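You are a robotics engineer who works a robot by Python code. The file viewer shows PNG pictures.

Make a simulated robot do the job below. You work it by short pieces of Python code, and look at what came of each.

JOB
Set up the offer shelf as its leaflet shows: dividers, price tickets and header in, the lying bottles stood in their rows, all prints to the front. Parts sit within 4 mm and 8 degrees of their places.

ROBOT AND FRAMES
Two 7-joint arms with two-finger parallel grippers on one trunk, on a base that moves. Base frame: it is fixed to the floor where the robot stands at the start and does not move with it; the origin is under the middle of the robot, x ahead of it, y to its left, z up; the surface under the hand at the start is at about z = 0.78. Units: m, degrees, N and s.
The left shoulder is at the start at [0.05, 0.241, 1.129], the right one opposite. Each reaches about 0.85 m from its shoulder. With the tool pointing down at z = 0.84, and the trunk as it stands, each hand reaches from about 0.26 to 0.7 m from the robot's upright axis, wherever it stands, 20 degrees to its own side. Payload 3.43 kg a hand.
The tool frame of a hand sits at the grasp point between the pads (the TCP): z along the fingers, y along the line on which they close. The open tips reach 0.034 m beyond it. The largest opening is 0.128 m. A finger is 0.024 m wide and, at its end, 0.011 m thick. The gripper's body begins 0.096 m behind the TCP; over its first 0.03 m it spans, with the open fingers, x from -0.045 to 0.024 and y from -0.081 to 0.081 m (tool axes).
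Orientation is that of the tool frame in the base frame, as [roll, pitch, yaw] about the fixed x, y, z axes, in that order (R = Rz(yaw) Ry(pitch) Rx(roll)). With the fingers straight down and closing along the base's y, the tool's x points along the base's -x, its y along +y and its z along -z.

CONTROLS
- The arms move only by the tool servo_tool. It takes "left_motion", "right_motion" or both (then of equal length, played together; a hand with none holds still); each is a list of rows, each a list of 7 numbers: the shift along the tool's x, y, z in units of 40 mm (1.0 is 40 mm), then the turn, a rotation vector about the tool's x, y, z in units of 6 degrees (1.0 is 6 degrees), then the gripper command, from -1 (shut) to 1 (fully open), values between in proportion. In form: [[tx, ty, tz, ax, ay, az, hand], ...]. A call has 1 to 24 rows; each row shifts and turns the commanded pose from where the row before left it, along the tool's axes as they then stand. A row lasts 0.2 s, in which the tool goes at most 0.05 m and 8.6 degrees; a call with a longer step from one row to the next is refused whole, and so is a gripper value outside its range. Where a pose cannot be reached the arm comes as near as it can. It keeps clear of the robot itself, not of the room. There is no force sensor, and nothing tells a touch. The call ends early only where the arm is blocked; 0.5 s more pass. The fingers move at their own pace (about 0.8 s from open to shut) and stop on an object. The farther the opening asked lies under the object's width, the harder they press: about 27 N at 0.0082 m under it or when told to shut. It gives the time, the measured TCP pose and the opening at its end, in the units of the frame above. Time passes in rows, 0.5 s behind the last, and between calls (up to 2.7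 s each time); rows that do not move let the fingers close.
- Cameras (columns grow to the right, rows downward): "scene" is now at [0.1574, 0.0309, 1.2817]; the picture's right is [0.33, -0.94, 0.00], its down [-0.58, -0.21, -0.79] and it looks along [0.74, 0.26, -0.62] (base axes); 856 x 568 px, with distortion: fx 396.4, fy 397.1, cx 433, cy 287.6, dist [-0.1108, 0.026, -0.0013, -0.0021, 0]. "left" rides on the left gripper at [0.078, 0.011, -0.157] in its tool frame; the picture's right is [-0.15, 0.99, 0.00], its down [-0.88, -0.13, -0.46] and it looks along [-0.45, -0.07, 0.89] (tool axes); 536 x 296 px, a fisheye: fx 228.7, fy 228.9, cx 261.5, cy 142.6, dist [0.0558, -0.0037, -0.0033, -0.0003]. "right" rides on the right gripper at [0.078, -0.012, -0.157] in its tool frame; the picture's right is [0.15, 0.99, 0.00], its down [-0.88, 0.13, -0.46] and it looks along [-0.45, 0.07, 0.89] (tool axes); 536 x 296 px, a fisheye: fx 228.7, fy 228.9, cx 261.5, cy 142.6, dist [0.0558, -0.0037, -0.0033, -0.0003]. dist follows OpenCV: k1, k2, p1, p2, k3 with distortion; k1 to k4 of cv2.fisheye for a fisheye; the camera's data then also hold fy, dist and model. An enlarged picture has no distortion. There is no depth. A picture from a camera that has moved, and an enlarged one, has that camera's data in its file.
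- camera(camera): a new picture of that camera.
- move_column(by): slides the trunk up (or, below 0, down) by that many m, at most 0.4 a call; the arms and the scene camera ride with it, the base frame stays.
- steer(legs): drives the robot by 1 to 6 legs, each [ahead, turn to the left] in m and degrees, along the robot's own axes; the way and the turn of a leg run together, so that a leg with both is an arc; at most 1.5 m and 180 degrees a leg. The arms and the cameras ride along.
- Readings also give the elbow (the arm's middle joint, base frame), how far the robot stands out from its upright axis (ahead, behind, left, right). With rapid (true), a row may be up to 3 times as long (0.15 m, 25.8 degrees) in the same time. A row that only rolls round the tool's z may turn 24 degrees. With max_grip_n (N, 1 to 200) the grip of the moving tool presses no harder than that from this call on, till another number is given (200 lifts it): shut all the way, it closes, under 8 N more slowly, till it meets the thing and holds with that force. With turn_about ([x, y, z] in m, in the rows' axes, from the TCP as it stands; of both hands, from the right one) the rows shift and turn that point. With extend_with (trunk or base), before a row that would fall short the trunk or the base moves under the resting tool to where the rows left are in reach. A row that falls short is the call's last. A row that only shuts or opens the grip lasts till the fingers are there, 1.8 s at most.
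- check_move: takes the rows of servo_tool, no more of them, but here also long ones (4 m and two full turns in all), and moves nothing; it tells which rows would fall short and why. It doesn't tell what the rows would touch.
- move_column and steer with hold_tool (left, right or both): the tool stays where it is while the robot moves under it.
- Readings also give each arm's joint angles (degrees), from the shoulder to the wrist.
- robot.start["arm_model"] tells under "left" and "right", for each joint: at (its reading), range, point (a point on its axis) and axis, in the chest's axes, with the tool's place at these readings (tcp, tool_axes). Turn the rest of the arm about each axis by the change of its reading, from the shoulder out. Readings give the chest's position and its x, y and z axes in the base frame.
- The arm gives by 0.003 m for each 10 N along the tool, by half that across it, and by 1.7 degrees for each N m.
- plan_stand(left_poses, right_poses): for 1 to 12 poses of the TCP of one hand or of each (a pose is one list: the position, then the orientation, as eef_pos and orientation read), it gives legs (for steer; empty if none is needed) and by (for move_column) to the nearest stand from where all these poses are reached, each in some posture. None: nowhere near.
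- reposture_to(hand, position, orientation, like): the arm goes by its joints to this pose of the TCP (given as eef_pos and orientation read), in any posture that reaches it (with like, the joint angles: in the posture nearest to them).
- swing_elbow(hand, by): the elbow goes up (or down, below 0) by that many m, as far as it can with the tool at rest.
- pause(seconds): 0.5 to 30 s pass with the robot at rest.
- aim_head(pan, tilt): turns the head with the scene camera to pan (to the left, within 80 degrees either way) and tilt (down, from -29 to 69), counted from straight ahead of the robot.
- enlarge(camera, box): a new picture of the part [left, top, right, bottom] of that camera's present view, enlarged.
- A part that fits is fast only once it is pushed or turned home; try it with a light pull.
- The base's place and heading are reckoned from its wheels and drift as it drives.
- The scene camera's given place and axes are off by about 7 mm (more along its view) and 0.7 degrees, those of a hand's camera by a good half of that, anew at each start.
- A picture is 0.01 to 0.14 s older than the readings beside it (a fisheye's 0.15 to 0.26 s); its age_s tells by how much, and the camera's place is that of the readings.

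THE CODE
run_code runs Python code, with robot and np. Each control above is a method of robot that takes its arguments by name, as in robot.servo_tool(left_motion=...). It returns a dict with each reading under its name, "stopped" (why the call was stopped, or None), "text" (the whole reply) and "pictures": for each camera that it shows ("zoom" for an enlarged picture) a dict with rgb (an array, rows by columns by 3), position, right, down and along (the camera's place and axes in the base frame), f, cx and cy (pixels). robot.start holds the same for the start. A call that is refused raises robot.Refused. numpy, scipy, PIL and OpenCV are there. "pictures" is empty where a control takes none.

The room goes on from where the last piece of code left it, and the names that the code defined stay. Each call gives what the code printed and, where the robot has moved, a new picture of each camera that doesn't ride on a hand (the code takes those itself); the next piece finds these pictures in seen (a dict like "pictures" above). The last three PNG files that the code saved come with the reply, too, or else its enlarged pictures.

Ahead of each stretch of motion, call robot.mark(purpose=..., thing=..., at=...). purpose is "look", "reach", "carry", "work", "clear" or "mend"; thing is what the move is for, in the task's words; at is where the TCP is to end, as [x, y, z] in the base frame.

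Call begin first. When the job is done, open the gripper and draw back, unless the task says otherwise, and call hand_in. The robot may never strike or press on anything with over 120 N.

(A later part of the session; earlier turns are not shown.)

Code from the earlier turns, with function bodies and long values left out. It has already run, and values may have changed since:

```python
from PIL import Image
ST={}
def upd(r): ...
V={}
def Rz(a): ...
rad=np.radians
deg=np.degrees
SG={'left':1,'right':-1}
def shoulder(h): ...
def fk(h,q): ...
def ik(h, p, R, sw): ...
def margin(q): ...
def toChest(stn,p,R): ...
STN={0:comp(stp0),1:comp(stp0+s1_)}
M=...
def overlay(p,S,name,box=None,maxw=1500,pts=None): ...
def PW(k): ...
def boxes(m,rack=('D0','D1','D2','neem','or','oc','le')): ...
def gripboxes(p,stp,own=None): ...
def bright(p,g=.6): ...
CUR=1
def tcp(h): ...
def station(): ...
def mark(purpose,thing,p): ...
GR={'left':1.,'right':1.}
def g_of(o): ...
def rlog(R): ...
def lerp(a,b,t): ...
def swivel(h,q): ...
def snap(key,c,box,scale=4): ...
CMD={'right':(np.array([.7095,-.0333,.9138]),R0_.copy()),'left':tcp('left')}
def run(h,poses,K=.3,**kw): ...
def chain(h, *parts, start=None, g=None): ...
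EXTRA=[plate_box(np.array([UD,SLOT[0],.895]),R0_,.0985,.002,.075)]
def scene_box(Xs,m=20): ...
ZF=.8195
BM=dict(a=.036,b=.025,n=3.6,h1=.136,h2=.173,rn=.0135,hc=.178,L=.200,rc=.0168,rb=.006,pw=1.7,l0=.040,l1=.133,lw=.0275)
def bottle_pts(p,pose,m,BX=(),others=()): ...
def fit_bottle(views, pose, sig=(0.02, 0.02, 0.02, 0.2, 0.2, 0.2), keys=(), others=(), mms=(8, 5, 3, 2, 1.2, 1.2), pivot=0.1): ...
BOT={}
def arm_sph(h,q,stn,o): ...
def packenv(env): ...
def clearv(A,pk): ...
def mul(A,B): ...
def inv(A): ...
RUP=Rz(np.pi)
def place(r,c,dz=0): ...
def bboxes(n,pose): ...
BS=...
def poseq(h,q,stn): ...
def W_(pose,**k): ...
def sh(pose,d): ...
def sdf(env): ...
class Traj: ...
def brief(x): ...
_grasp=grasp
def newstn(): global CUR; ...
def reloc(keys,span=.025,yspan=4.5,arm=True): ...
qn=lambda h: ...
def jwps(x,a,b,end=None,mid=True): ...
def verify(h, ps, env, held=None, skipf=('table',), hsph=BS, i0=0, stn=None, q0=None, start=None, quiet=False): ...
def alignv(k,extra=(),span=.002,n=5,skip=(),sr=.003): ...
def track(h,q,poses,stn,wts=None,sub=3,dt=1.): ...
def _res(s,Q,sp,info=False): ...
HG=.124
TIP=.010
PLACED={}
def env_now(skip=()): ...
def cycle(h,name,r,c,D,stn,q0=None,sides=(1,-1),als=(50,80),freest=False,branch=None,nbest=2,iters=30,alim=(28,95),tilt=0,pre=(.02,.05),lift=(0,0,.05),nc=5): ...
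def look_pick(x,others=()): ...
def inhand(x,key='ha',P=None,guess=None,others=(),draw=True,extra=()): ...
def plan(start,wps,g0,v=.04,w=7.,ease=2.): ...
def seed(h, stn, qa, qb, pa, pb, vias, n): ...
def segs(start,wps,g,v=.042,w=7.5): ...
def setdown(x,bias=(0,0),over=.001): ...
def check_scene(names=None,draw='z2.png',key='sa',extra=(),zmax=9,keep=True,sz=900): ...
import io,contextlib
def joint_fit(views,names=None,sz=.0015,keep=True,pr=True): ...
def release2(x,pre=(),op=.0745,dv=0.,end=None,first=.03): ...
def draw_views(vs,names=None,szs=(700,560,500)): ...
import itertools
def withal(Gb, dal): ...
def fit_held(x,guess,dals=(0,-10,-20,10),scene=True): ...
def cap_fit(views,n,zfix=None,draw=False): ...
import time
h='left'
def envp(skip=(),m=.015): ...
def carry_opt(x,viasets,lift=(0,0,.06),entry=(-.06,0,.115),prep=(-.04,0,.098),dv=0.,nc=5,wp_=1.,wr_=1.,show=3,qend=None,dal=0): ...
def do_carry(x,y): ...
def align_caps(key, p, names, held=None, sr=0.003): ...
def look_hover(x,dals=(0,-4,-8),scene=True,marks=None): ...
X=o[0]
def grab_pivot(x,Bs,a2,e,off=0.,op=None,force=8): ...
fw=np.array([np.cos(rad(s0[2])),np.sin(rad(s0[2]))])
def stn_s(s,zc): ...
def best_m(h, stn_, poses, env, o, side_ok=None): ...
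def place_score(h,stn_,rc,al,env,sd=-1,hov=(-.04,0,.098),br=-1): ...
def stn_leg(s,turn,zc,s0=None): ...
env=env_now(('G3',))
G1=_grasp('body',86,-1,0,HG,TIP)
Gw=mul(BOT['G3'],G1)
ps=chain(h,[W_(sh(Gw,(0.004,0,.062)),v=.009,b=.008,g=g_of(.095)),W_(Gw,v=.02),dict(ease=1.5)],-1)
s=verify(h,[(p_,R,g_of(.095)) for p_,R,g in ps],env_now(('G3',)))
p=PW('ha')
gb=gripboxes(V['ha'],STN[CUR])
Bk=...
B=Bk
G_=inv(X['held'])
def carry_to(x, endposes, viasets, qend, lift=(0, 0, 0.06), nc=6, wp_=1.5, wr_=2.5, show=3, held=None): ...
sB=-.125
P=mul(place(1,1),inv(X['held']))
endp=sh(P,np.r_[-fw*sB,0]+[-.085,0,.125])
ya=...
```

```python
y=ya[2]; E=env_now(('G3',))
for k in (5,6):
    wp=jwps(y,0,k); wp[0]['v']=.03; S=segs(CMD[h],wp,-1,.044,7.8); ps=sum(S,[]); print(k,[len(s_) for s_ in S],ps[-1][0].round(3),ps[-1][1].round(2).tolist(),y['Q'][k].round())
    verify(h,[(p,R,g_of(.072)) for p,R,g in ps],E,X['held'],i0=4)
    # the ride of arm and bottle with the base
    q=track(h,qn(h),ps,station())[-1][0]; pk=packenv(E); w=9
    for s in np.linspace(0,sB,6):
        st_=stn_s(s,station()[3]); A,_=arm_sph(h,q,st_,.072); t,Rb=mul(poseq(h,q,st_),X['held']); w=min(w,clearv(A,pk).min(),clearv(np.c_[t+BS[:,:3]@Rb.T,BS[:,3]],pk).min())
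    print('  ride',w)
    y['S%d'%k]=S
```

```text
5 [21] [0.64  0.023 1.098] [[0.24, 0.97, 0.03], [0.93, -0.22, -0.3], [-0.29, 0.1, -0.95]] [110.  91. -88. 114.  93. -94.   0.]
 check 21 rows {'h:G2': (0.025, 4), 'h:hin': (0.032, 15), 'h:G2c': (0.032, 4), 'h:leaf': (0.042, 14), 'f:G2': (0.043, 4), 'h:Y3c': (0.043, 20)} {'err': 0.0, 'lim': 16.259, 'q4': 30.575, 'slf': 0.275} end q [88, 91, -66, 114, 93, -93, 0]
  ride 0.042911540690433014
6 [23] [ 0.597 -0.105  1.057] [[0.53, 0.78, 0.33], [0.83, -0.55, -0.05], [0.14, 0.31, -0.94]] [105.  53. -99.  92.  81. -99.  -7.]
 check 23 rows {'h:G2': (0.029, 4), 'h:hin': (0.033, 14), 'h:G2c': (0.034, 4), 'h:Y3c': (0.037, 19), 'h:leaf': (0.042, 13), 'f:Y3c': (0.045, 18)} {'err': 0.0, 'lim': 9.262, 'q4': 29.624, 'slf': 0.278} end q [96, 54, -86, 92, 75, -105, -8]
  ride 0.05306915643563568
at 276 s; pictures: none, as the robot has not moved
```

```python
mark('carry','green bottle',P[0])
for s_ in y['S6']: run(h,s_)
assert abs(ST['left_opening']-.0703)<.0015
r=upd(robot.steer(legs=[[sB,0]])); print(r['stopped']); newstn(); print(station())
def reloc_scene(span=.012,ys=1.5,box=[170,90,680,440],extra=()):
    snap('sa','scene',box,3); reloc(['sa'],span,ys,arm=True)
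reloc_scene()
B=fit_held(X,inv(X['held']),(0,-5),scene=True)
```

```text
left t 280.5 p [ 0.5968 -0.1058  1.0583] z [ 0.333 -0.044 -0.942] x [0.533 0.833 0.15 ] open 0.0701 q [96, 53, -87, 92, 75, -104, -9] sw 87 chest z 1.2173 stopped None
   rows 23 err mm [-0.5 -0.8  1. ] deg [ 0.55  0.   -0.08]
None
[  0.1115   0.4655 -80.1589   1.2177]
  sa n 211 med 0.28 e [ 0.  -0.  -0.  -0.5  1.9 -0. ]
 reloc shift mm [ 1.2 -1.9] deg -0.11 station [  0.1127   0.4635 -80.2683   1.2177]
[(140, 0.78), (125, 0.82)] alpha 85.7 roll -1.2 side -0.5 tip [-0.012  -0.0003  0.1249] lowest 0.9823 axis [0.5  0.84 0.21] bottom [ 0.5219 -0.086   1.0107]
at 282 s; pictures: scene, z1.png
```

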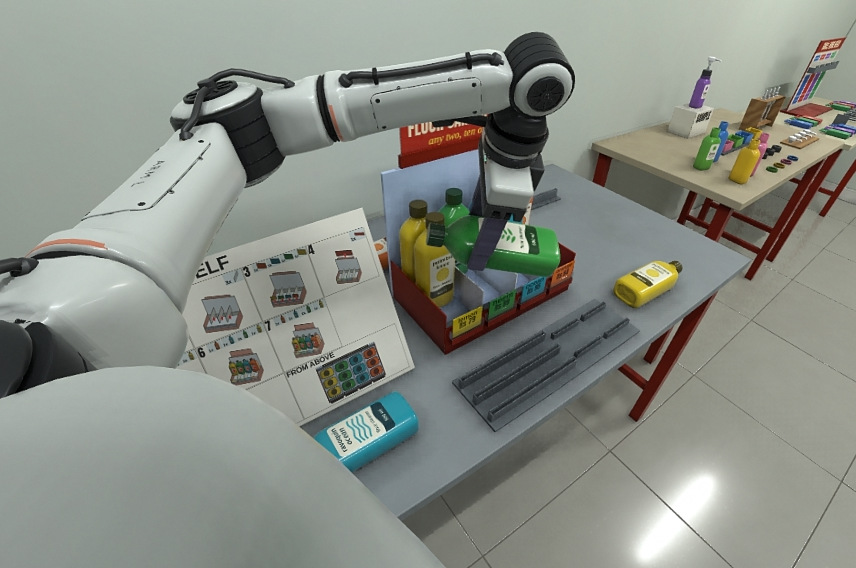

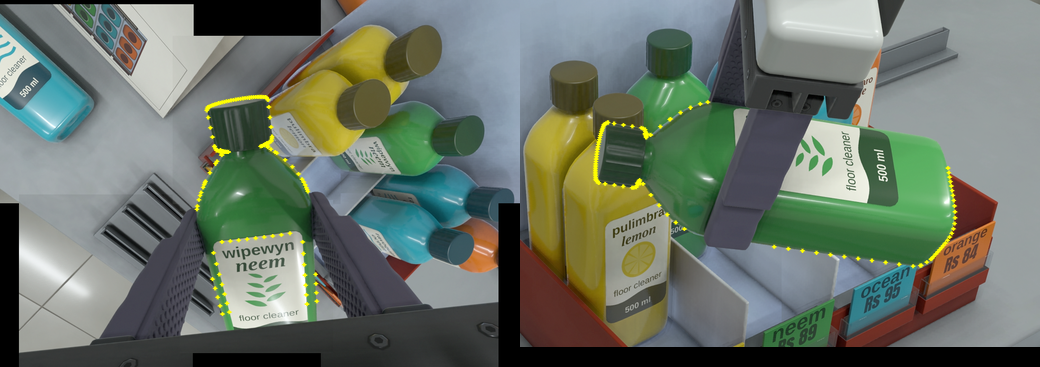

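```python
env=env_now(('G3',)); stn=station(); CMD[h]=tcp(h)
print(place_score(h,stn,(1,1),86,env,hov=(-.065,0,.098)))
P=mul(sh(place(1,1),(0,-.001,0)),inv(X['held'])); qe=np.array([80,18,-122,45,35,-100,-58.])
def carry_free(x,ends,viasets,qend,nc=3,wp_=1.5,wr_=2.5,nrun=1):
    h=x['h']; held=x['held']; E=env_now((x['name'],)); D=sdf(envp((x['name'],))); stn=station(); q0=qn(h); b=nc+1; N=b+len(ends); out=[]
    keys={b+i:(*e,80,16) for i,e in enumerate(ends)}; sp=dict(stn=stn,keys=keys,held=held,pres=np.zeros(0)); seg=np.arange(N-1); fr=seg<b; T=Traj(h,N,lambda par:sp,D,fr,fr,.072,q0)
    def res_(Q,sp,info=False):
        r=_res(T,Q,sp,info)
        if not info: r[...,7:10]*=wp_; r[...,10:13]*=wr_
        return r
    T.res=res_
    for cv in viasets:
        Q=np.vstack([q0,seed(h,stn,q0,qend,CMD[h],ends[0],cv,nc),[qend]*len(ends)]); y=T.solve(Q,[],60); y.update(h=h,b=b); wp=jwps(y,0,b+nrun-1); wp[-1]['v']=.03
        S=segs(CMD[h],wp,-1,.042,7.5); ps=sum(S,[]); y.update(S=S); print(' plan',y['cost'],y['info'],[len(s_) for s_ in S],y['Q'][-1].round().astype(int).tolist(),np.array([poseq(h,q,stn)[0] for q in y['Q'][1:b+1]]).round(2).tolist())
        y['s']=verify(h,[(p,R,g_of(.072)) for p,R,g in ps],E,held,i0=0); q=track(h,q0,ps+[ps[-1]]*2,stn)[-1][0]
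        if len(ends)>nrun: verify(h,plan(ps[-1][:2],[W_(e,b=.015,v=.02) for e in ends[nrun:]],g_of(.072)),E,held,q0=q,start=ps[-1][:2])
        out.append(y)
    return out
ya=carry_free(X,[sh(P,(-.066,0,.10)),sh(P,(-.01,0,.075)),P],[[(.58,-.04,1.06)]],qe)
```

```text
([21, 9, 11], [125, 135, 130], [74, 13, -126, 33, 34, -93, -55], np.float64(0.031))
 plan 3.12 {'clr': (0.021, 3, 27), 'slf': 0.186, 'lim': 8, 'q4': 29, 'key': 0.28, 'nul': 10} [14] [75, 11, -131, 29, 40, -92, -56] [[0.6, -0.05, 1.04], [0.62, -0.09, 1.05], [0.63, -0.1, 1.06], [0.62, -0.08, 1.05]]
 check 14 rows {'h:B2': (0.024, 12), 'h:div1': (0.026, 12), 'h:Y3': (0.026, 13), 'h:div0': (0.028, 13), 'h:B2c': (0.033, 9), 'h:Y3c': (0.037, 3)} {'err': 0.0, 'lim': 7.331, 'q4': 55.252, 'slf': 0.207} end q [92, 14, -132, 55, 45, -108, -55]
 check 9 rows {'f:B2': (-0.003, 8), 'f:Y3': (0.0, 8), 'h:div1': (0.003, 5), 'h:div0': (0.005, 5), 'h:G1': (0.006, 8), 'h:B2': (0.012, 8)} {'err': 0.0, 'lim': 6.946, 'q4': 28.621, 'slf': 0.187} end q [73, 12, -124, 29, 33, -93, -58]
at 282 s; pictures: none, as the robot has not moved
```

```python
do_carry(X,ya[0]); look_hover(X,(0,-3))
```

```text
left t 285.3 p [ 0.624  -0.0767  1.047 ] z [ 0.996  0.024 -0.082] x [ 0.082 -0.006  0.997] open 0.0701 q [90, 16, -125, 55, 38, -110, -58] sw 122 chest z 1.2146 stopped None
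   rows 14 err mm [1.9 0.2 0. ] deg [-0.05  0.37  0.17]
   ha shift mm [-1.7 -0.8 -0.7] deg [-0.06  0.01 -0.11] n 76 med 0.12
   caps: shift mm [-0.  -0.1  0.2] deg [-0.01  0.04  0.02] [('B3', 35, np.float64(0.07)), ('Y2', 30, np.float64(0.16)), ('O1', 44, np.float64(0.09))] edges 0.12
   sa shift mm [-1.1  0.7  0.6] deg [-0.06  0.11  0.01] n 77 med 0.11
[(137, 0.53), (8, 1.91)] alpha 85.3 tip [-0.0112  0.0002  0.1251] bottom minus place mm [-65.2  -1.   99.2] turn [0.23 0.05 1.38]
at 285 s; pictures: scene, z1.png
```

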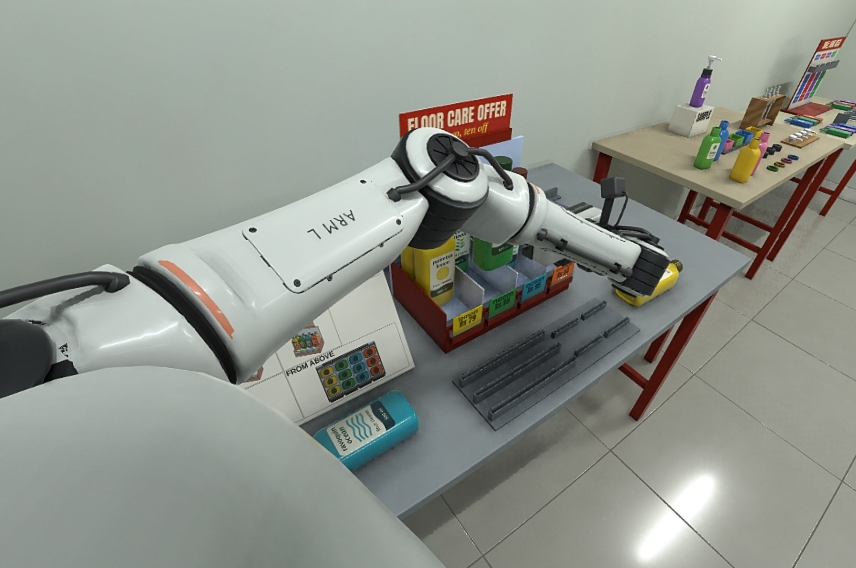

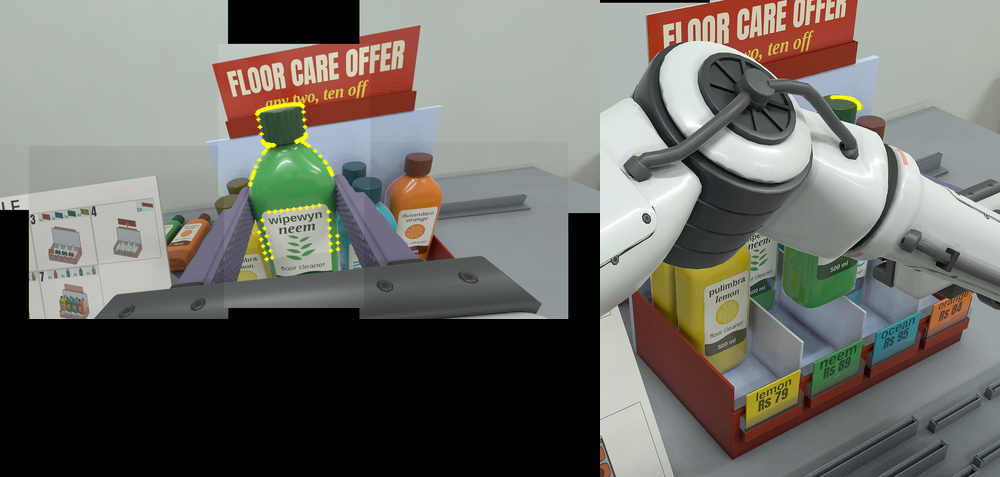

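```python
def armtight(st,stp):
    out=[]; G=Rz(stp[2]); o=np.array([stp[0],stp[1],0])
    for hh in SG:
        q=np.array(st[hh+'_joint angles']); p,R,E,W=fk(hh,q); Ax=np.array(st['chest axes']).T; c=np.array(st['chest position']); f=lambda x:G@(c+Ax@x)+o; S_=f(shoulder(hh)); E=f(E); W=f(W); T_=f(p-R[:,2]*.16)
        for a,b,r in ((S_,E,.048),(E,E+(W-E)*.4,.04),(E,W,.033),(W,T_,.04)):
            z=(b-a)/np.linalg.norm(b-a); x=np.cross(z,[0,0,1.]); x/=np.linalg.norm(x)+1e-9; y=np.cross(z,x)
            for an in (0,30,60): xx=x*np.cos(rad(an))+y*np.sin(rad(an)); out.append((np.stack([xx,np.cross(z,xx),z],1),(a+b)/2,np.array([r*.75,r*.75,np.linalg.norm(b-a)/2])))
        out+=[(np.eye(3),E,np.full(3,.05)),(np.eye(3),W,np.full(3,.04))]
    return out
def refit_place(x,dals=(0,-6,-12,-18),scene=True):
    h=x['h']; Pr=x['Pr']; vv=[(Pr,gripboxes(V['ha'],STN[CUR]))]; T_=Pr['tool']; guess=x['sp']['Gb']; oth=[BOT[m] for m in PLACED if m!=x['name']]; P=place(*x['rc']); out=[]
    if scene:
        ab=armtight(V['sa']['st'],STN[CUR]); Ps=alignv('sa',list(bboxes('h',x['B']).values())+[b for q in BOT.values() for b in bboxes('n',q).values()]+ab); g=gripboxes(V['sa'],STN[CUR])
        vv.append((Ps,g[:3]+g[5:8]+boxes(M,())+EXTRA+ab))
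    for dal in dals:
        f=io.StringIO()
        with contextlib.redirect_stdout(f): B=fit_bottle(vv,mul(T_,inv(withal(guess,dal))),(.005,.002,.005,.03,.1,.04),mms=(8,5,3,2,1.2,1.2),pivot=HG,others=oth)
        st=eval(f.getvalue()[f.getvalue().index('[('):]); out.append((sum(n/(.3+m) for n,m in st),B,st))
    _,B,st=max(out,key=lambda z:z[0]); x['held']=mul(inv(T_),B); x['B']=B; G=inv(x['held']); zt=G[1][:,2]; x['sp']=dict(x['sp'],Gb=G)
    print(st,'alpha %.1f'%deg(np.arctan2(-zt[0],-zt[2])),'tip',(G[0]+zt*.034).round(4),'bottom minus place mm',((B[0]-P[0])*1e3).round(1),'turn',deg(rlog(B[1]@P[1].T)).round(2))
    ims=[overlay(bright(p,.75),{},None,None,sz,pts=bottle_pts(p,B,BM,bx,oth)[1]) for (p,bx),sz in zip(vv,(600,480))]
    Image.fromarray(np.hstack([np.pad(i,((0,max(j.shape[0] for j in ims)-i.shape[0]),(0,0),(0,0))) for i in ims])).save('z1.png')
refit_place(X,(0,-3))
```

```text
   sa shift mm [-1.   0.7  0.6] deg [-0.06  0.12  0.  ] n 88 med 0.14
[(134, 0.63), (27, 0.68)] alpha 85.1 tip [-0.0111 -0.0003  0.125 ] bottom minus place mm [-64.5  -2.   99.2] turn [-0.1  -0.17 -0.02]
at 285 s; pictures: z1.png
```

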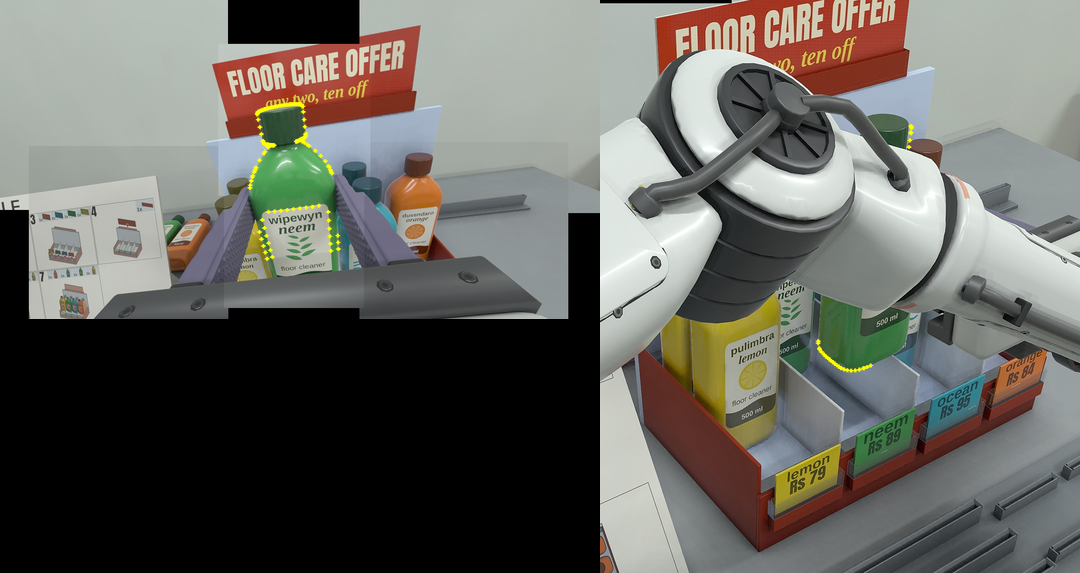

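```python
def lower3(x,bias=0.,du=-.03,up=.006):
    h=x['h']; CMD[h]=x['tool']; P=mul(sh(place(*x['rc']),(0,bias,0)),inv(x['held'])); x['P']=P
    ps=plan(CMD[h],[W_(sh(P,(du-.012,0,.07)),b=.018,v=.02,w=2.),W_(sh(P,(du-.003,0,.02)),b=.006,v=.02),W_(sh(P,(du,0,up)),v=.01)],-1,ease=1.5)
    s=verify(h,[(p,R,g_of(.072)) for p,R,g in ps],env_now((x['name'],)),x['held']); assert s>0; run(h,ps,K=0)
lower3(X,-.001); look_hover(X,(0,),marks=['Y2','B3','O1','Y3','B2'])
```

```text
check 8 rows {'f:B2': (0.002, 7), 'f:Y3': (0.003, 7), 'h:div1': (0.003, 3), 'h:div0': (0.005, 3), 'h:B2': (0.012, 6), 'h:Y3': (0.014, 7)} {'err': 0.0, 'lim': 5.708, 'q4': 35.489, 'slf': 0.191} end q [76, 12, -124, 35, 35, -98, -57]
left t 287.4 p [ 0.6586 -0.0759  0.9529] z [ 0.996  0.024 -0.081] x [ 0.081 -0.01   0.997] open 0.0701 q [76, 11, -127, 35, 37, -98, -56] sw 125 chest z 1.2149 stopped None
   rows 8 err mm [ 1.4  1.  -0.5] deg [ 0.16 -0.25  0.06]
   ha shift mm [-0.5  0.5  1. ] deg [-0.22 -0.09 -0.15] n 78 med 0.32
   caps: shift mm [-0.  -0.2 -0. ] deg [ 0.01 -0.03  0.05] [('Y2', 40, np.float64(0.12)), ('B3', 39, np.float64(0.06)), ('O1', 42, np.float64(0.12)), ('Y3', 44, np.float64(0.13)), ('B2', 44, np.float64(0.12))] edges 0.27
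   sa shift mm [-0.8  0.3  0.9] deg [-0.03  0.12 -0.  ] n 69 med 0.05
[(143, 0.81), (32, 0.3)] alpha 85.1 tip [-0.011 -0.     0.125] bottom minus place mm [-28.1   0.8   6.7] turn [ 0.18 -0.39  0.78]
at 287 s; pictures: scene, z1.png
```

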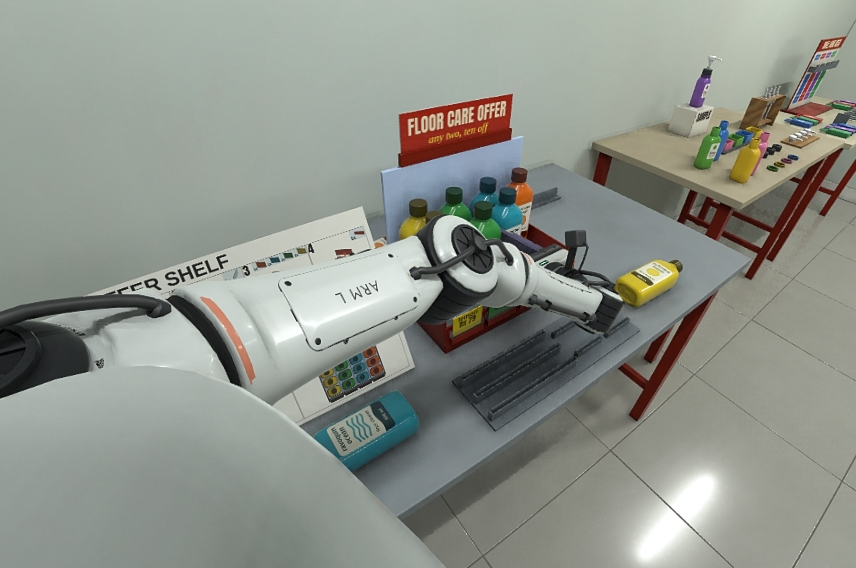

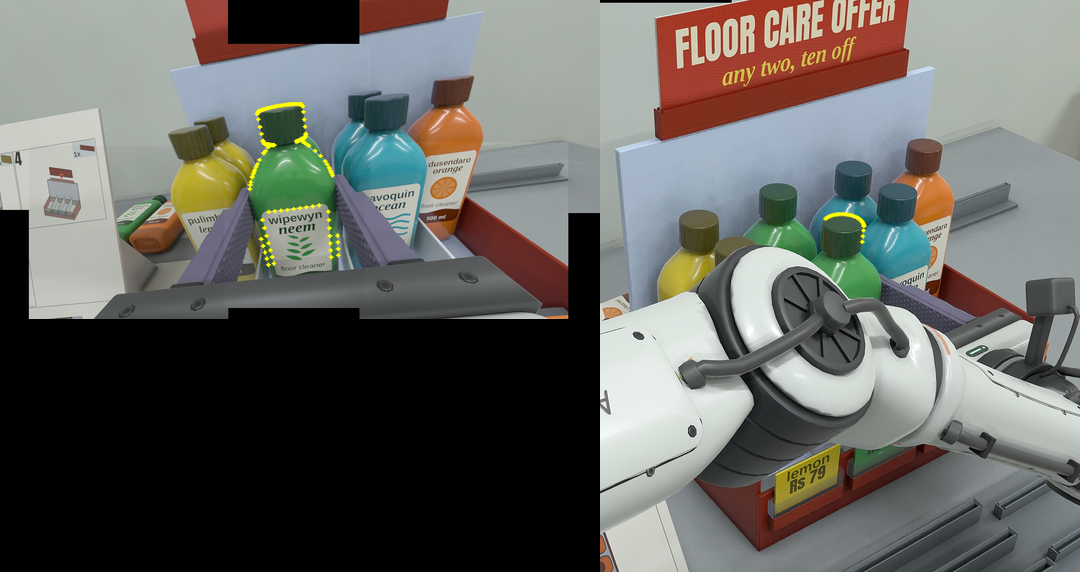

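```python
def slide_in(x,bias=(0,0),up=.003):
    h=x['h']; P=place(*x['rc']); d=P[0]+[bias[0],bias[1],up]-x['B'][0]; p=CMD[h]; print('  slide by',(d*1e3).round(1))
    run(h,chain(h,[W_(sh(p,(d[0]*.25,d[1],d[2]*.5)),v=.006,b=.003),W_(sh(p,d),v=.007),dict(ease=1.)]),K=0)
def nb_caps(x,names):
    vv=[(x['Pr'],gripboxes(V['ha'],STN[CUR])+boxes(M,())+EXTRA+list(bboxes('h',x['B']).values()))]
    for n in names:
        try: print('   neighbour',n,cap_fit(vv,n,ZF-.0007))
        except Exception as e: print('   neighbour',n,'hidden')
slide_in(X,(-.0005,-.0012)); look_hover(X,(0,)); nb_caps(X,['Y3','B2'])
```

```text
slide by [27.6 -2.  -3.7]
left t 289.3 p [ 0.6865 -0.0794  0.9524] z [ 0.997  0.021 -0.079] x [ 0.08  -0.009  0.997] open 0.0701 q [74, 11, -127, 29, 36, -92, -58] sw 126 chest z 1.2149 stopped None
   rows 6 err mm [ 1.7 -0.4  2.7] deg [ 0.13 -0.34 -0.14]
   ha shift mm [-0.8  0.5 -1. ] deg [-0.15 -0.02  0.04] n 63 med 0.26
   caps: shift mm [-0. -0.  0.] deg [-0.    0.03 -0.  ] [('B3', 39, np.float64(0.06)), ('Y2', 39, np.float64(0.09)), ('O1', 43, np.float64(0.13))] edges 0.24
   sa shift mm [-0.   0.6  0.1] deg [-0.04  0.07 -0.05] n 62 med 0.05
[(141, 0.57), (72, 0.39)] alpha 84.1 tip [-0.0091 -0.0002  0.1249] bottom minus place mm [ 3.5 -2.9  4.2] turn [-0.01 -1.35  0.78]
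   neighbour Y3 (array([-1.7, -0.1, -0.7]), [44])
   neighbour B2 (array([-0.4, -0.3, -0.7]), [45])
at 289 s; pictures: scene, z1.png
```

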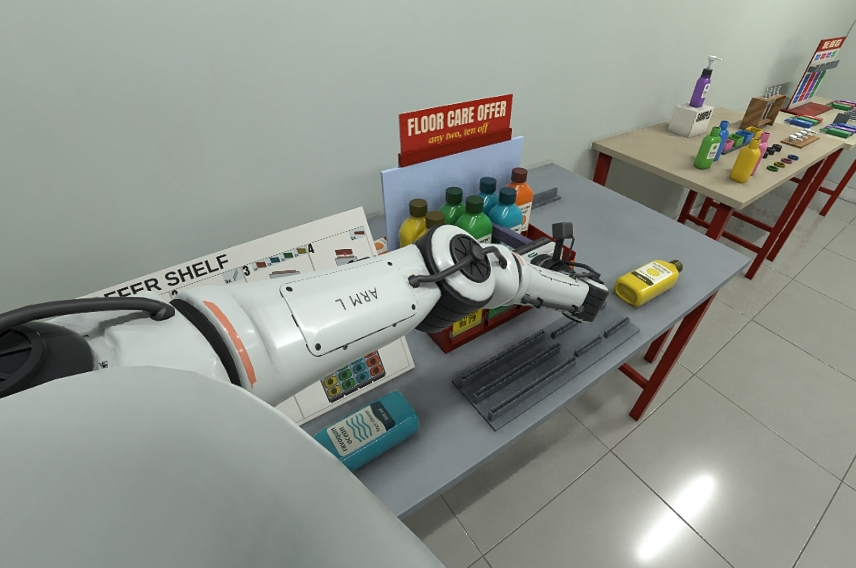

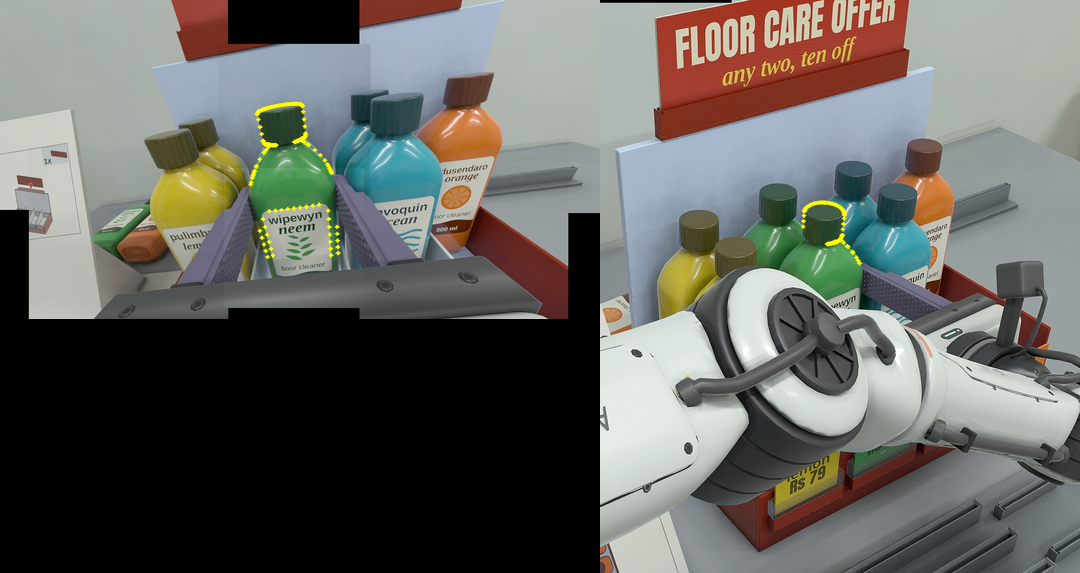

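```python
G_=_grasp('body',85.2,-1,0,.126,.0112); Bq=mul(X['tool'],inv(G_)); print((Bq[0]-place(1,1)[0])*1e3)
X['B']=(place(1,1)[0]+[.0003,-.0026,.0042],X['B'][1])
release2(X,setdown(X,bias=(0.,-.0008),over=.0005),op=.0745,end=sh(CMD[h],(-.075,0,.05)))
def after(x,names,scene=True,draw=True):
    h=x['h']; snap('ha',h,[60,0,470,225],3); Pr=align_caps('ha',alignv('ha',span=.003,n=7),[n for n in PLACED if n not in names]); vs=[(Pr,gripboxes(V['ha'],STN[CUR])+boxes(M,())+EXTRA)]
    if scene:
        snap('sa','scene',scene_box([(u,v,z) for u in(.6,.81) for v in(.055,-.29) for z in(.78,1.1)],5),4); ab=armtight(V['sa']['st'],STN[CUR])
        vs.append((alignv('sa',[b for q in BOT.values() for b in bboxes('n',q).values()]+ab),gripboxes(V['sa'],STN[CUR])+boxes(M,())+EXTRA+ab))
    joint_fit(vs,names,sz=.0005)
    for n in names:
        try: d,k=cap_fit(vs,n,ZF-.0007); print('   cap',n,d,k); BOT[n]=(place(*PLACED[n])[0]+[d[0]/1e3,d[1]/1e3,0],BOT[n][1])
        except Exception as e: print('   cap',n,'hidden')
    if draw: draw_views(vs,names,(600,420))
    return vs
vs=after(X,['G3','Y3','B2'])
```

```text
[-1.0736 -1.8223  4.11  ]
  set down by mm [-0.3  1.8 -4.2]
left t 290.2 p [ 0.6867 -0.0763  0.9474] z [ 0.996  0.026 -0.081] x [ 0.081 -0.009  0.997] open 0.0701 q [74, 12, -127, 30, 36, -93, -58] sw 126 chest z 1.2149 stopped None
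   rows 3 err mm [2.2 0.8 2.4] deg [ 0.15 -0.24  0.16]
left t 293.5 p [ 0.6102 -0.0802  1.0028] z [ 0.996  0.022 -0.081] x [ 0.081 -0.01   0.997] open 0.0745 q [83, 12, -124, 47, 37, -108, -57] sw 120 chest z 1.2157 stopped None
   rows 8 err mm [ 0.4 -1.3  3.1] deg [ 0.16 -0.25 -0.04]
   ha shift mm [-1.9  1.   0.6] deg [-0.16 -0.    0.06] n 103 med 0.32
   caps: shift mm [0.  0.2 0.1] deg [-0.02 -0.   -0.04] [('G1', 42, np.float64(0.06)), ('B3', 41, np.float64(0.03)), ('Y2', 41, np.float64(0.12)), ('O1', 43, np.float64(0.03))] edges 0.23
   sa shift mm [-1.   0.7  1.1] deg [-0.04  0.13  0.  ] n 82 med 0.1
   G3 off mm [-3.   0.1 -0.6] yaw 1.3 (162, 0.37)]
   Y3 off mm [-4.9 -1.1  0.2] yaw 0.6 (114, 0.49)]
   B2 off mm [-3.9 -1.7  0.2] yaw -4.2 (132, 0.55)]
   cap G3 [-2.3  0.1 -0.7] [44]
   cap Y3 [-1.   0.3 -0.7] [43]
   cap B2 [-0.3 -2.6 -0.7] [43]
at 294 s; pictures: scene, z1.png
```

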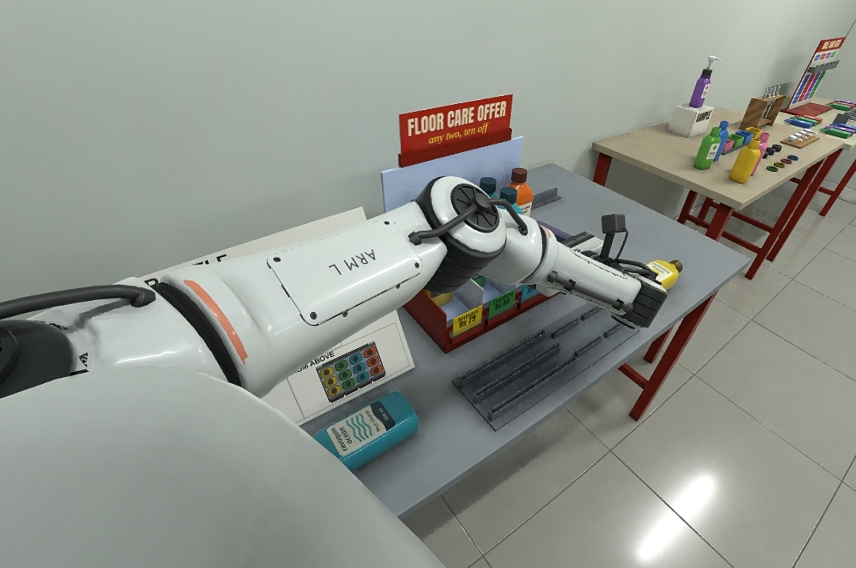

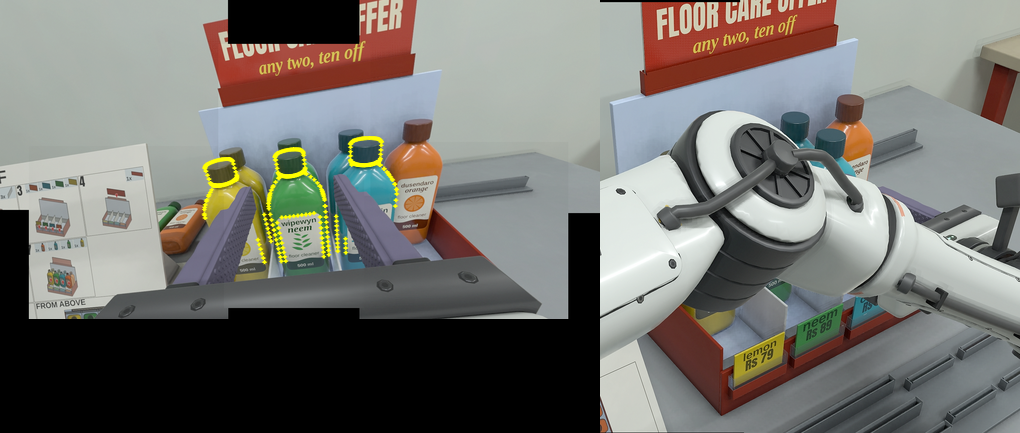

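```python
for n in ('G3','Y3','B2'): BOT[n]=(BOT[n][0],RUP)
def pose_score(h,stn_,P_,pk,o,br=-1,sws=range(90,165,10)):
    best=(-99,)
    for sw in sws:
        for q in ik(h,*toChest(stn_,*P_),sw):
            if q[5]*br<0 or q[0]<20: continue
            m=min(margin(q),q[3]-10)
            if m<0: continue
            c=clearv(arm_sph(h,q,stn_,o)[0][44:],pk).min(); sc=min(m,15)+min(c-.025,0)*600
            if sc>best[0]: best=(sc,m,c,sw)
    return best
save=dict(BOT); pk2=packenv(env_now(('O2',))); BOT['O2']=place(1,3); pk3=packenv(env_now(('O3',))); BOT.update(save); rows=[]
sN=station(); t0=time.time()
for s,turn,zc in itertools.product((.13,.16,.19,.22,.25),(-4,4,12,20),(1.16,1.19,1.215)):
    st_=stn_leg(s,turn,zc); b=rad(abs(st_[2])); gap=.403-st_[0]-(.1*np.cos(b)+.205*np.sin(b))
    if gap<.022: continue
    best3=max((min(pose_score(h,st_,mul(BOT['O3'],_grasp('body',al,sd,0,HG,TIP)),pk3,.08)[0],*[pose_score(h,st_,mul(sh(place(2,3),d),_grasp('body',al-2,sd,0,HG,TIP)),pk3,.075)[0] for d in ((0,0,0),(-.01,0,.09))]),al,sd) for al in (84,88,92) for sd in (1,-1))
    best2=max((min(pose_score(h,st_,mul(BOT['O2'],_grasp('body',al,sd,0,HG,TIP)),pk2,.09)[0],*[pose_score(h,st_,mul(sh(place(1,3),d),_grasp('body',al-2,sd,0,HG,TIP)),pk2,.075)[0] for d in ((0,0,0),(-.06,0,.1))]),al,sd) for al in (62,70) for sd in (-1,))
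    rows.append((round(min(best3[0],best2[0]),1),s,turn,zc,round(gap,3),np.round(best2,1).tolist(),np.round(best3,1).tolist()))
rows.sort(reverse=True); print(round(time.time()-t0))
for r_ in rows[:14]: print(r_)
```

```text
6
(np.float64(9.1), 0.16, 4, 1.19, np.float64(0.034), [15, 70, -1], [9.1, 88.0, 1.0])
(np.float64(7.7), 0.16, 4, 1.16, np.float64(0.034), [9.1, 70.0, -1.0], [7.7, 88.0, 1.0])
(np.float64(6.6), 0.19, 4, 1.215, np.float64(0.028), [13.8, 70.0, -1.0], [6.6, 84.0, 1.0])
(np.float64(6.2), 0.13, -4, 1.19, np.float64(0.058), [9.9, 70.0, -1.0], [6.2, 88.0, 1.0])
(np.float64(6.0), 0.19, 4, 1.16, np.float64(0.028), [6.0, 70.0, -1.0], [6.6, 84.0, 1.0])
(np.float64(5.9), 0.19, 4, 1.19, np.float64(0.028), [12.7, 70.0, -1.0], [5.9, 84.0, 1.0])
(np.float64(5.4), 0.16, -4, 1.215, np.float64(0.054), [12.8, 70.0, -1.0], [5.4, 88.0, 1.0])
(np.float64(4.3), 0.16, -4, 1.19, np.float64(0.054), [12.8, 70.0, -1.0], [4.3, 88.0, 1.0])
(np.float64(3.9), 0.16, -4, 1.16, np.float64(0.054), [4.2, 62.0, -1.0], [3.9, 88.0, 1.0])
(np.float64(3.5), 0.13, -4, 1.16, np.float64(0.058), [3.5, 70.0, -1.0], [8.0, 88.0, 1.0])
(np.float64(2.7), 0.19, -4, 1.19, np.float64(0.05), [11.3, 70.0, -1.0], [2.7, 92.0, 1.0])
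(np.float64(2.7), 0.19, -4, 1.16, np.float64(0.05), [10.2, 70.0, -1.0], [2.7, 88.0, 1.0])
(np.float64(1.6), 0.22, -4, 1.19, np.float64(0.046), [9.2, 70.0, -1.0], [1.6, 88.0, 1.0])
(np.float64(1.6), 0.22, -4, 1.16, np.float64(0.046), [8.2, 70.0, -1.0], [1.6, 84.0, 1.0])
at 294 s; pictures: none, as the robot has not moved
```

```python
LEG=(.16,3.); sT=stn_leg(*LEG,1.192); sN=station(); print(np.round(sT,3))
D=sdf(envp(('O2',))); o=cycle(h,'O2',1,3,D,sT,None,sides=(-1,),als=(68,),alim=(66,72),branch=-1,nbest=2,nc=6)
for x in o: brief(x); print(np.array([poseq(h,q,sT)[0] for q in x['Q']]).round(2).tolist(),[round(swivel(h,q)) for q in x['Q']])
x=o[0]; Gw=x['sp']['keys'][x['ig']][:2]; hi=sh(Gw,(-.005,.045,.13))
pc,Rc=toChest(sT,*hi); G_=Rz(rad(sN[2])); Pi=(G_@pc+[sN[0],sN[1],sN[3]],G_@Rc); print(hi[0],Pi[0])
def move_opt(h,ends,viasets,qend,op,nc=4,wp_=1.5,wr_=2.5,show=3,first=None):
    E=env_now(); D=sdf(envp()); stn=station(); q0=qn(h); a=0 if first is None else 1; b=nc+1+a; N=b+len(ends); out=[]
    keys={b+i:(*e,80,16) for i,e in enumerate(ends)}
    if a: keys[1]=(*first,80,16)
    sp=dict(stn=stn,keys=keys,held=(np.zeros(3),np.eye(3)),pres=np.zeros(0)); seg=np.arange(N-1); T=Traj(h,N,lambda par:sp,D,(seg<b)&(seg>=a),seg<0,op,q0)
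    def res_(Q,sp,info=False):
        r=_res(T,Q,sp,info)
        if not info: r[...,7:10]*=wp_; r[...,10:13]*=wr_
        return r
    T.res=res_
    for cv in viasets:
        Q=np.vstack([q0]*(a+1)+[seed(h,stn,q0,qend,first or CMD[h],ends[0],cv,nc),[qend]*len(ends)]); y=T.solve(Q,[],60); y.update(h=h,b=b); wp=[dict(w_,g=g_of(op)) for w_ in jwps(y,0,b)]; wp[-1]['v']=.035
        S=segs(CMD[h],wp,GR[h],.044,8.); ps=sum(S,[]); y.update(S=S,s=verify(h,ps,E,i0=2,quiet=True),qe=track(h,q0,ps+[ps[-1]]*2,stn)[-1][0]); out.append(y)
    out.sort(key=lambda y:(y['s']<.022,y['cost']))
    for y in out[:show]:
        print(' plan',y['cost'],y['info'],[len(s_) for s_ in y['S']],np.array([poseq(h,q,stn)[0] for q in y['Q'][1:b+1]]).round(2).tolist(),'sw %.0f'%swivel(h,y['qe'])); verify(h,sum(y['S'],[]),E,i0=2)
    return out
def ride(h,q,leg,zc,op,held=None,skip=(),n=7):
    pk=packenv(env_now(skip)); w=(9,); z0=station()[3]
    for t in np.linspace(0,1,n):
        for z in (z0,zc):
            st_=stn_leg(leg[0]*t,leg[1]*t,z); A,_=arm_sph(h,q,st_,op)
            if held is not None: t_,Rb=mul(poseq(h,q,st_),held); A=np.vstack([A,np.c_[t_+BS[:,:3]@Rb.T,BS[:,3]]])
            d=clearv(A,pk); w=min(w,(round(d.min(),3),pk[0][d.argmin()],round(t,2)))
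    return w
ya=move_opt(h,[Pi],[[(.62,.03,1.1),(.76,.16,1.15)]],x['Q'][x['ig']-1],.095)
print(ride(h,ya[0]['qe'],LEG,1.192,.095))
```

```text
[  0.145   0.309 -77.268   1.192]
   O2 2.73 side -1 al 67 [] {'clr': (0.008, 1, 2), 'slf': 0.192, 'lim': 13, 'q4': 42, 'key': 0.17, 'nul': 4} [87, 78, -128, 45, 144, -50, -62] [88, 12, -129, 42, 55, -89, -61]
[[0.94, 0.08, 0.89], [0.94, 0.08, 0.89], [0.94, 0.07, 0.83], [0.94, 0.07, 0.88], [0.96, 0.06, 0.99], [0.95, 0.02, 1.13], [0.9, -0.03, 1.26], [0.79, -0.1, 1.28], [0.72, -0.17, 1.22], [0.68, -0.22, 1.13], [0.61, -0.25, 1.06], [0.65, -0.25, 1.04], [0.69, -0.25, 1.02], [0.69, -0.25, 0.95], [0.65, -0.25, 1.01]] [110, 109, 129, 115, 90, 69, 63, 78, 96, 112, 125, 126, 126, 127, 125]
   O2 24.22 side -1 al 68 [] {'clr': (0.008, 1, 2), 'slf': 0.029, 'lim': 6, 'q4': 42, 'key': 0.21, 'nul': 3} [87, 78, -128, 45, 143, -50, -62] [55, -2, -9, 42, -61, -87, -98]
[[0.94, 0.09, 0.9], [0.94, 0.08, 0.89], [0.94, 0.07, 0.83], [0.94, 0.07, 0.88], [0.97, 0.25, 0.97], [1.02, 0.43, 1.04], [1.06, 0.61, 1.1], [0.53, 0.06, 1.16], [0.61, -0.14, 1.16], [0.63, -0.21, 1.11], [0.61, -0.24, 1.06], [0.65, -0.25, 1.04], [0.69, -0.25, 1.02], [0.69, -0.25, 0.95], [0.65, -0.25, 1.01]] [109, 110, 128, 115, 78, 78, 101, 8, 354, 357, 5, 6, 6, 6, 6]
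[0.9301 0.1141 0.9555] [0.8877 0.2302 0.9792]
 plan 5.06 {'clr': (0.019, 4, 23), 'slf': 0.208, 'lim': 12, 'q4': 62, 'key': 0.07, 'nul': 2} [22] [[0.62, -0.08, 1.06], [0.66, -0.01, 1.11], [0.72, 0.09, 1.15], [0.86, 0.17, 1.14], [0.89, 0.23, 0.98]] sw 90
 check 22 rows {'f:Y3c': (0.036, 7), 'f:B2c': (0.037, 2), 'f:Y3': (0.042, 2), 'f:G3': (0.043, 2), 'f:B2': (0.045, 2), 'f:leaf': (0.046, 19)} {'err': 0.0, 'lim': 7.722, 'q4': 47.103, 'slf': 0.198} end q [119, 97, -117, 62, 102, -74, -45]
(np.float64(0.036), 'leaf', np.float64(0.0))
at 294 s; pictures: none, as the robot has not moved
```

```python
X=x; mark('reach','orange bottle',Gw[0])
for s_ in ya[0]['S']: run(h,s_)
print(ride(h,qn(h),LEG,1.192,.095))
r=upd(robot.steer(legs=[list(LEG)])); print(r['stopped']); r=upd(robot.move_column(by=1.192-ST['chest position'][2])); newstn(); print(station())
reloc_scene(.02,2.5,[150,70,700,450])
Ps_=check_scene(keep=False,draw=None)
for n in PLACED: print('  cap',n,cap_fit([Ps_[:2]],n,ZF-.0007))
Bs=look_pick(X)
```

```text
left t 298.3 p [0.8879 0.2313 0.9844] z [ 0.01  -0.381 -0.925] x [-0.016  0.924 -0.381] open 0.0951 q [85, 96, -89, 61, 108, -71, -46] sw 94 chest z 1.2157 stopped None
   rows 22 err mm [0.2 1.1 5.2] deg [-0.05 -0.31 -0.17]
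(np.float64(0.04), 'leaf', np.float64(0.0))
None
[  0.1453   0.3035 -76.6477   1.1937]
  sa n 318 med 0.15 e [-0.   0.   0.   0.5 -0.2 -0. ]
 reloc shift mm [-3.6  2.1] deg -0.15 station [  0.1417   0.3056 -76.7958   1.1937]
   sa shift mm [0.2 0.1 0.4] deg [ 0.03  0.03 -0.01] n 268 med 0.1
   G1 off mm [-1.5  2.   0.2] yaw -0.3 (98, 0.45)]
   B3 off mm [-2.6  2.6  0.3] yaw -4.0 (96, 0.4)]
   Y2 off mm [-4.7  0.3  0.3] yaw 1.8 (89, 0.45)]
   O1 off mm [-0.8 -1.2 -0.1] yaw 1.2 (149, 0.41)]
   Y3 off mm [-2.3  0.7  0.1] yaw 1.1 (192, 0.46)]
   B2 off mm [-1.2 -2.3 -0.4] yaw 0.8 (172, 0.38)]
   G3 off mm [-3.7  0.4 -0.1] yaw 1.5 (190, 0.45)]
  cap G1 (array([ 0.4,  1. , -0.7]), [41])
  cap B3 (array([-0.6,  1.3, -0.7]), [43])
  cap Y2 (array([-2.8, -0.4, -0.7]), [42])
  cap O1 (array([ 0.3, -2.2, -0.7]), [43])
  cap Y3 (array([-0.9,  0.1, -0.7]), [41])
  cap B2 (array([-0.8, -2.9, -0.7]), [41])
  cap G3 (array([-2.7, -0.3, -0.7]), [42])
 bottle bottom [ 0.9429 -0.0617  0.8058] cap [0.9292 0.1268 0.8076] axis [-0.073  0.997  0.01 ] label [ 0.002 -0.009  1.   ] [(228, 0.39)]
  seen minus known mm [-1.9  1.9  3.7] yaw [ 0.39 -0.03 -0.03]
at 301 s; pictures: scene, z1.png
```

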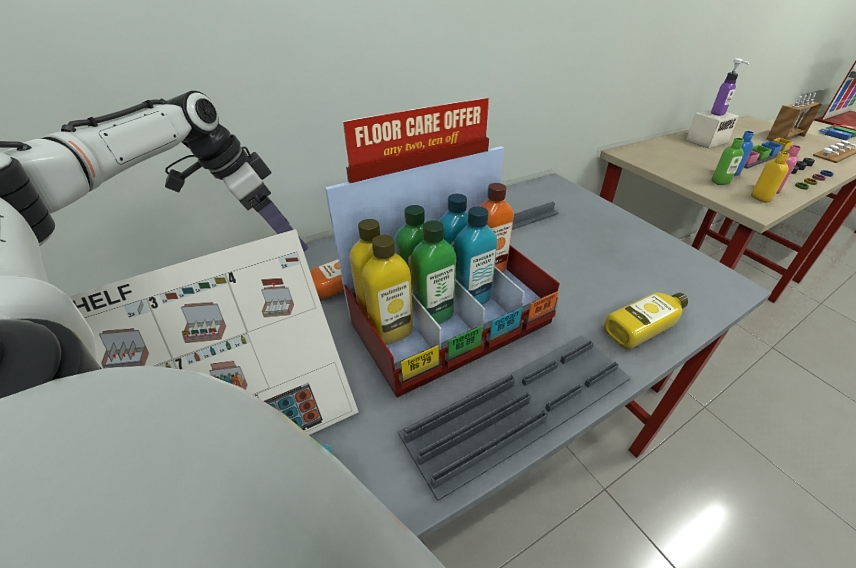

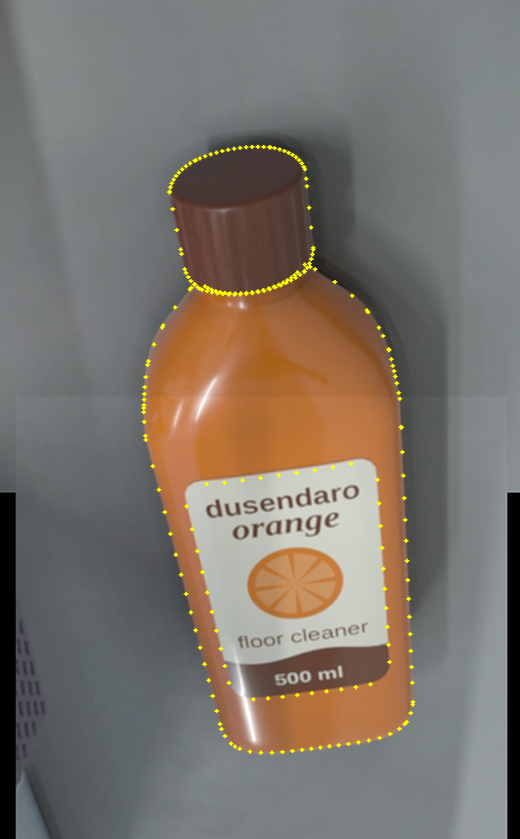

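```python
for n,d in (('G3',(-2.6,-.2)),('B2',(-.7,-2.8))): BOT[n]=sh(place(*PLACED[n]),(d[0]/1e3,d[1]/1e3,0))
BOT['O2']=Bs; CMD[h]=tcp(h); Gw=mul(Bs,X['sp']['Gb'])
ps=chain(h,[W_(sh(Gw,-Gw[1][:,2]*.02+[0,0,.035]),v=.03,b=.025),W_(Gw,v=.02),dict(ease=1.5)],-1)
s=verify(h,[(p_,R,g_of(.095)) for p_,R,g in ps],env_now(('O2',))); print(swivel(h,qn(h)),swivel(h,track(h,qn(h),ps,station())[-1][0]))
```

```text
check 9 rows {'leaf': (0.02, 7), 'back': (0.034, 8), 'f:back': (0.052, 7), 'Y2': (0.059, 7), 'f:sideL': (0.059, 6), 'sideL': (0.073, 8)} {'err': 0.0, 'lim': 32.195, 'q4': 44.909, 'slf': 0.321} end q [71, 80, -103, 45, 132, -52, -59]
93.15935900524549 118.64031684232347
at 301 s; pictures: none, as the robot has not moved
```

```python
run(h,ps)
def inhand_flat(x,others=()):
    h=x['h']; snap('ha',h,[110,0,420,225],3); p=PW('ha'); gb=gripboxes(V['ha'],STN[CUR]); B0=mul(p['tool'],inv(x['sp']['Gb']))
    with contextlib.redirect_stdout(io.StringIO()): B=fit_bottle([(p,gb)],B0,(.003,.002,.004,.02,.008,.01),mms=(6,4,2,1.2,1.2),pivot=HG,others=[BOT[m] for m in others])
    x['held']=mul(inv(p['tool']),B); G_=inv(x['held']); zt=G_[1][:,2]; print('  alpha %.1f'%deg(np.arctan2(-zt[0],-zt[2])),'tip',(G_[0]+zt*.034).round(4),'opening',ST[h+'_opening'])
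    overlay(bright(p,.7),{},'z1.png',None,420,pts=bottle_pts(p,B,BM,gb)[1])
inhand_flat(X)
cv=[[(.95,.05,1.1),(.88,-.04,1.27),(.72,-.17,1.22)],[(.92,.12,1.08),(.76,.1,1.17),(.62,-.1,1.1)]]
ya=carry_opt(X,cv,entry=(-.075,0,.12),prep=(-.062,0,.10),dv=-.001,wp_=1.5,wr_=2.5,nc=6)
```

```text
left t 304.2 p [0.9346 0.0691 0.8289] z [ 0.025 -0.372 -0.928] x [-0.067  0.925 -0.373] open 0.0701 q [69, 79, -100, 44, 131, -53, -58] sw 118 chest z 1.1937 stopped None
   rows 9 err mm [ 1.3 -1.8 -0.4] deg [ 0.05  0.03 -0.1 ]
  alpha 67.2 tip [-0.0086  0.0002  0.1202] opening 0.0701
 plan 6.11 {'clr': (0.009, 0, 2), 'slf': 0.193, 'lim': 13, 'q4': 25, 'key': 0.23, 'nul': 4} [24]
   [[0.94, 0.07, 0.89], [0.98, 0.04, 1.02], [0.96, -0.01, 1.15], [0.9, -0.07, 1.27], [0.81, -0.14, 1.3], [0.74, -0.2, 1.24], [0.69, -0.24, 1.16], [0.62, -0.25, 1.07]] lean [89, 90, 88, 83, 73, 52, 29, 5]
 check 24 rows {'h:B2': (0.021, 23), 'h:div2': (0.028, 23), 'h:hin': (0.037, 12), 'h:sideR': (0.042, 23), 'h:B2c': (0.043, 23), 'f:B2c': (0.046, 23)} {'err': 0.0, 'lim': 15.128, 'q4': 26.968, 'slf': 0.193} end q [101, 10, -128, 55, 61, -100, -62]
 plan 7.72 {'clr': (0.009, 0, 2), 'slf': 0.154, 'lim': 10, 'q4': 43, 'key': 0.25, 'nul': 12} [15, 15]
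   [[0.94, 0.07, 0.89], [0.96, 0.12, 1.04], [0.92, 0.19, 1.14], [0.81, 0.19, 1.15], [0.71, 0.06, 1.14], [0.66, -0.08, 1.11], [0.64, -0.19, 1.09], [0.62, -0.25, 1.07]] lean [89, 89, 90, 93, 88, 83, 70, 53, 30, 8]
 check 30 rows {'h:B2': (0.021, 29), 'h:div2': (0.028, 29), 'h:B2c': (0.03, 25), 'h:G3c': (0.037, 21), 'h:back': (0.04, 9), 'h:hin': (0.04, 11)} {'err': 0.0, 'lim': 11.205, 'q4': 44.913, 'slf': 0.198} end q [99, 12, -123, 55, 56, -102, -63]
at 304 s; pictures: scene, z1.png
```

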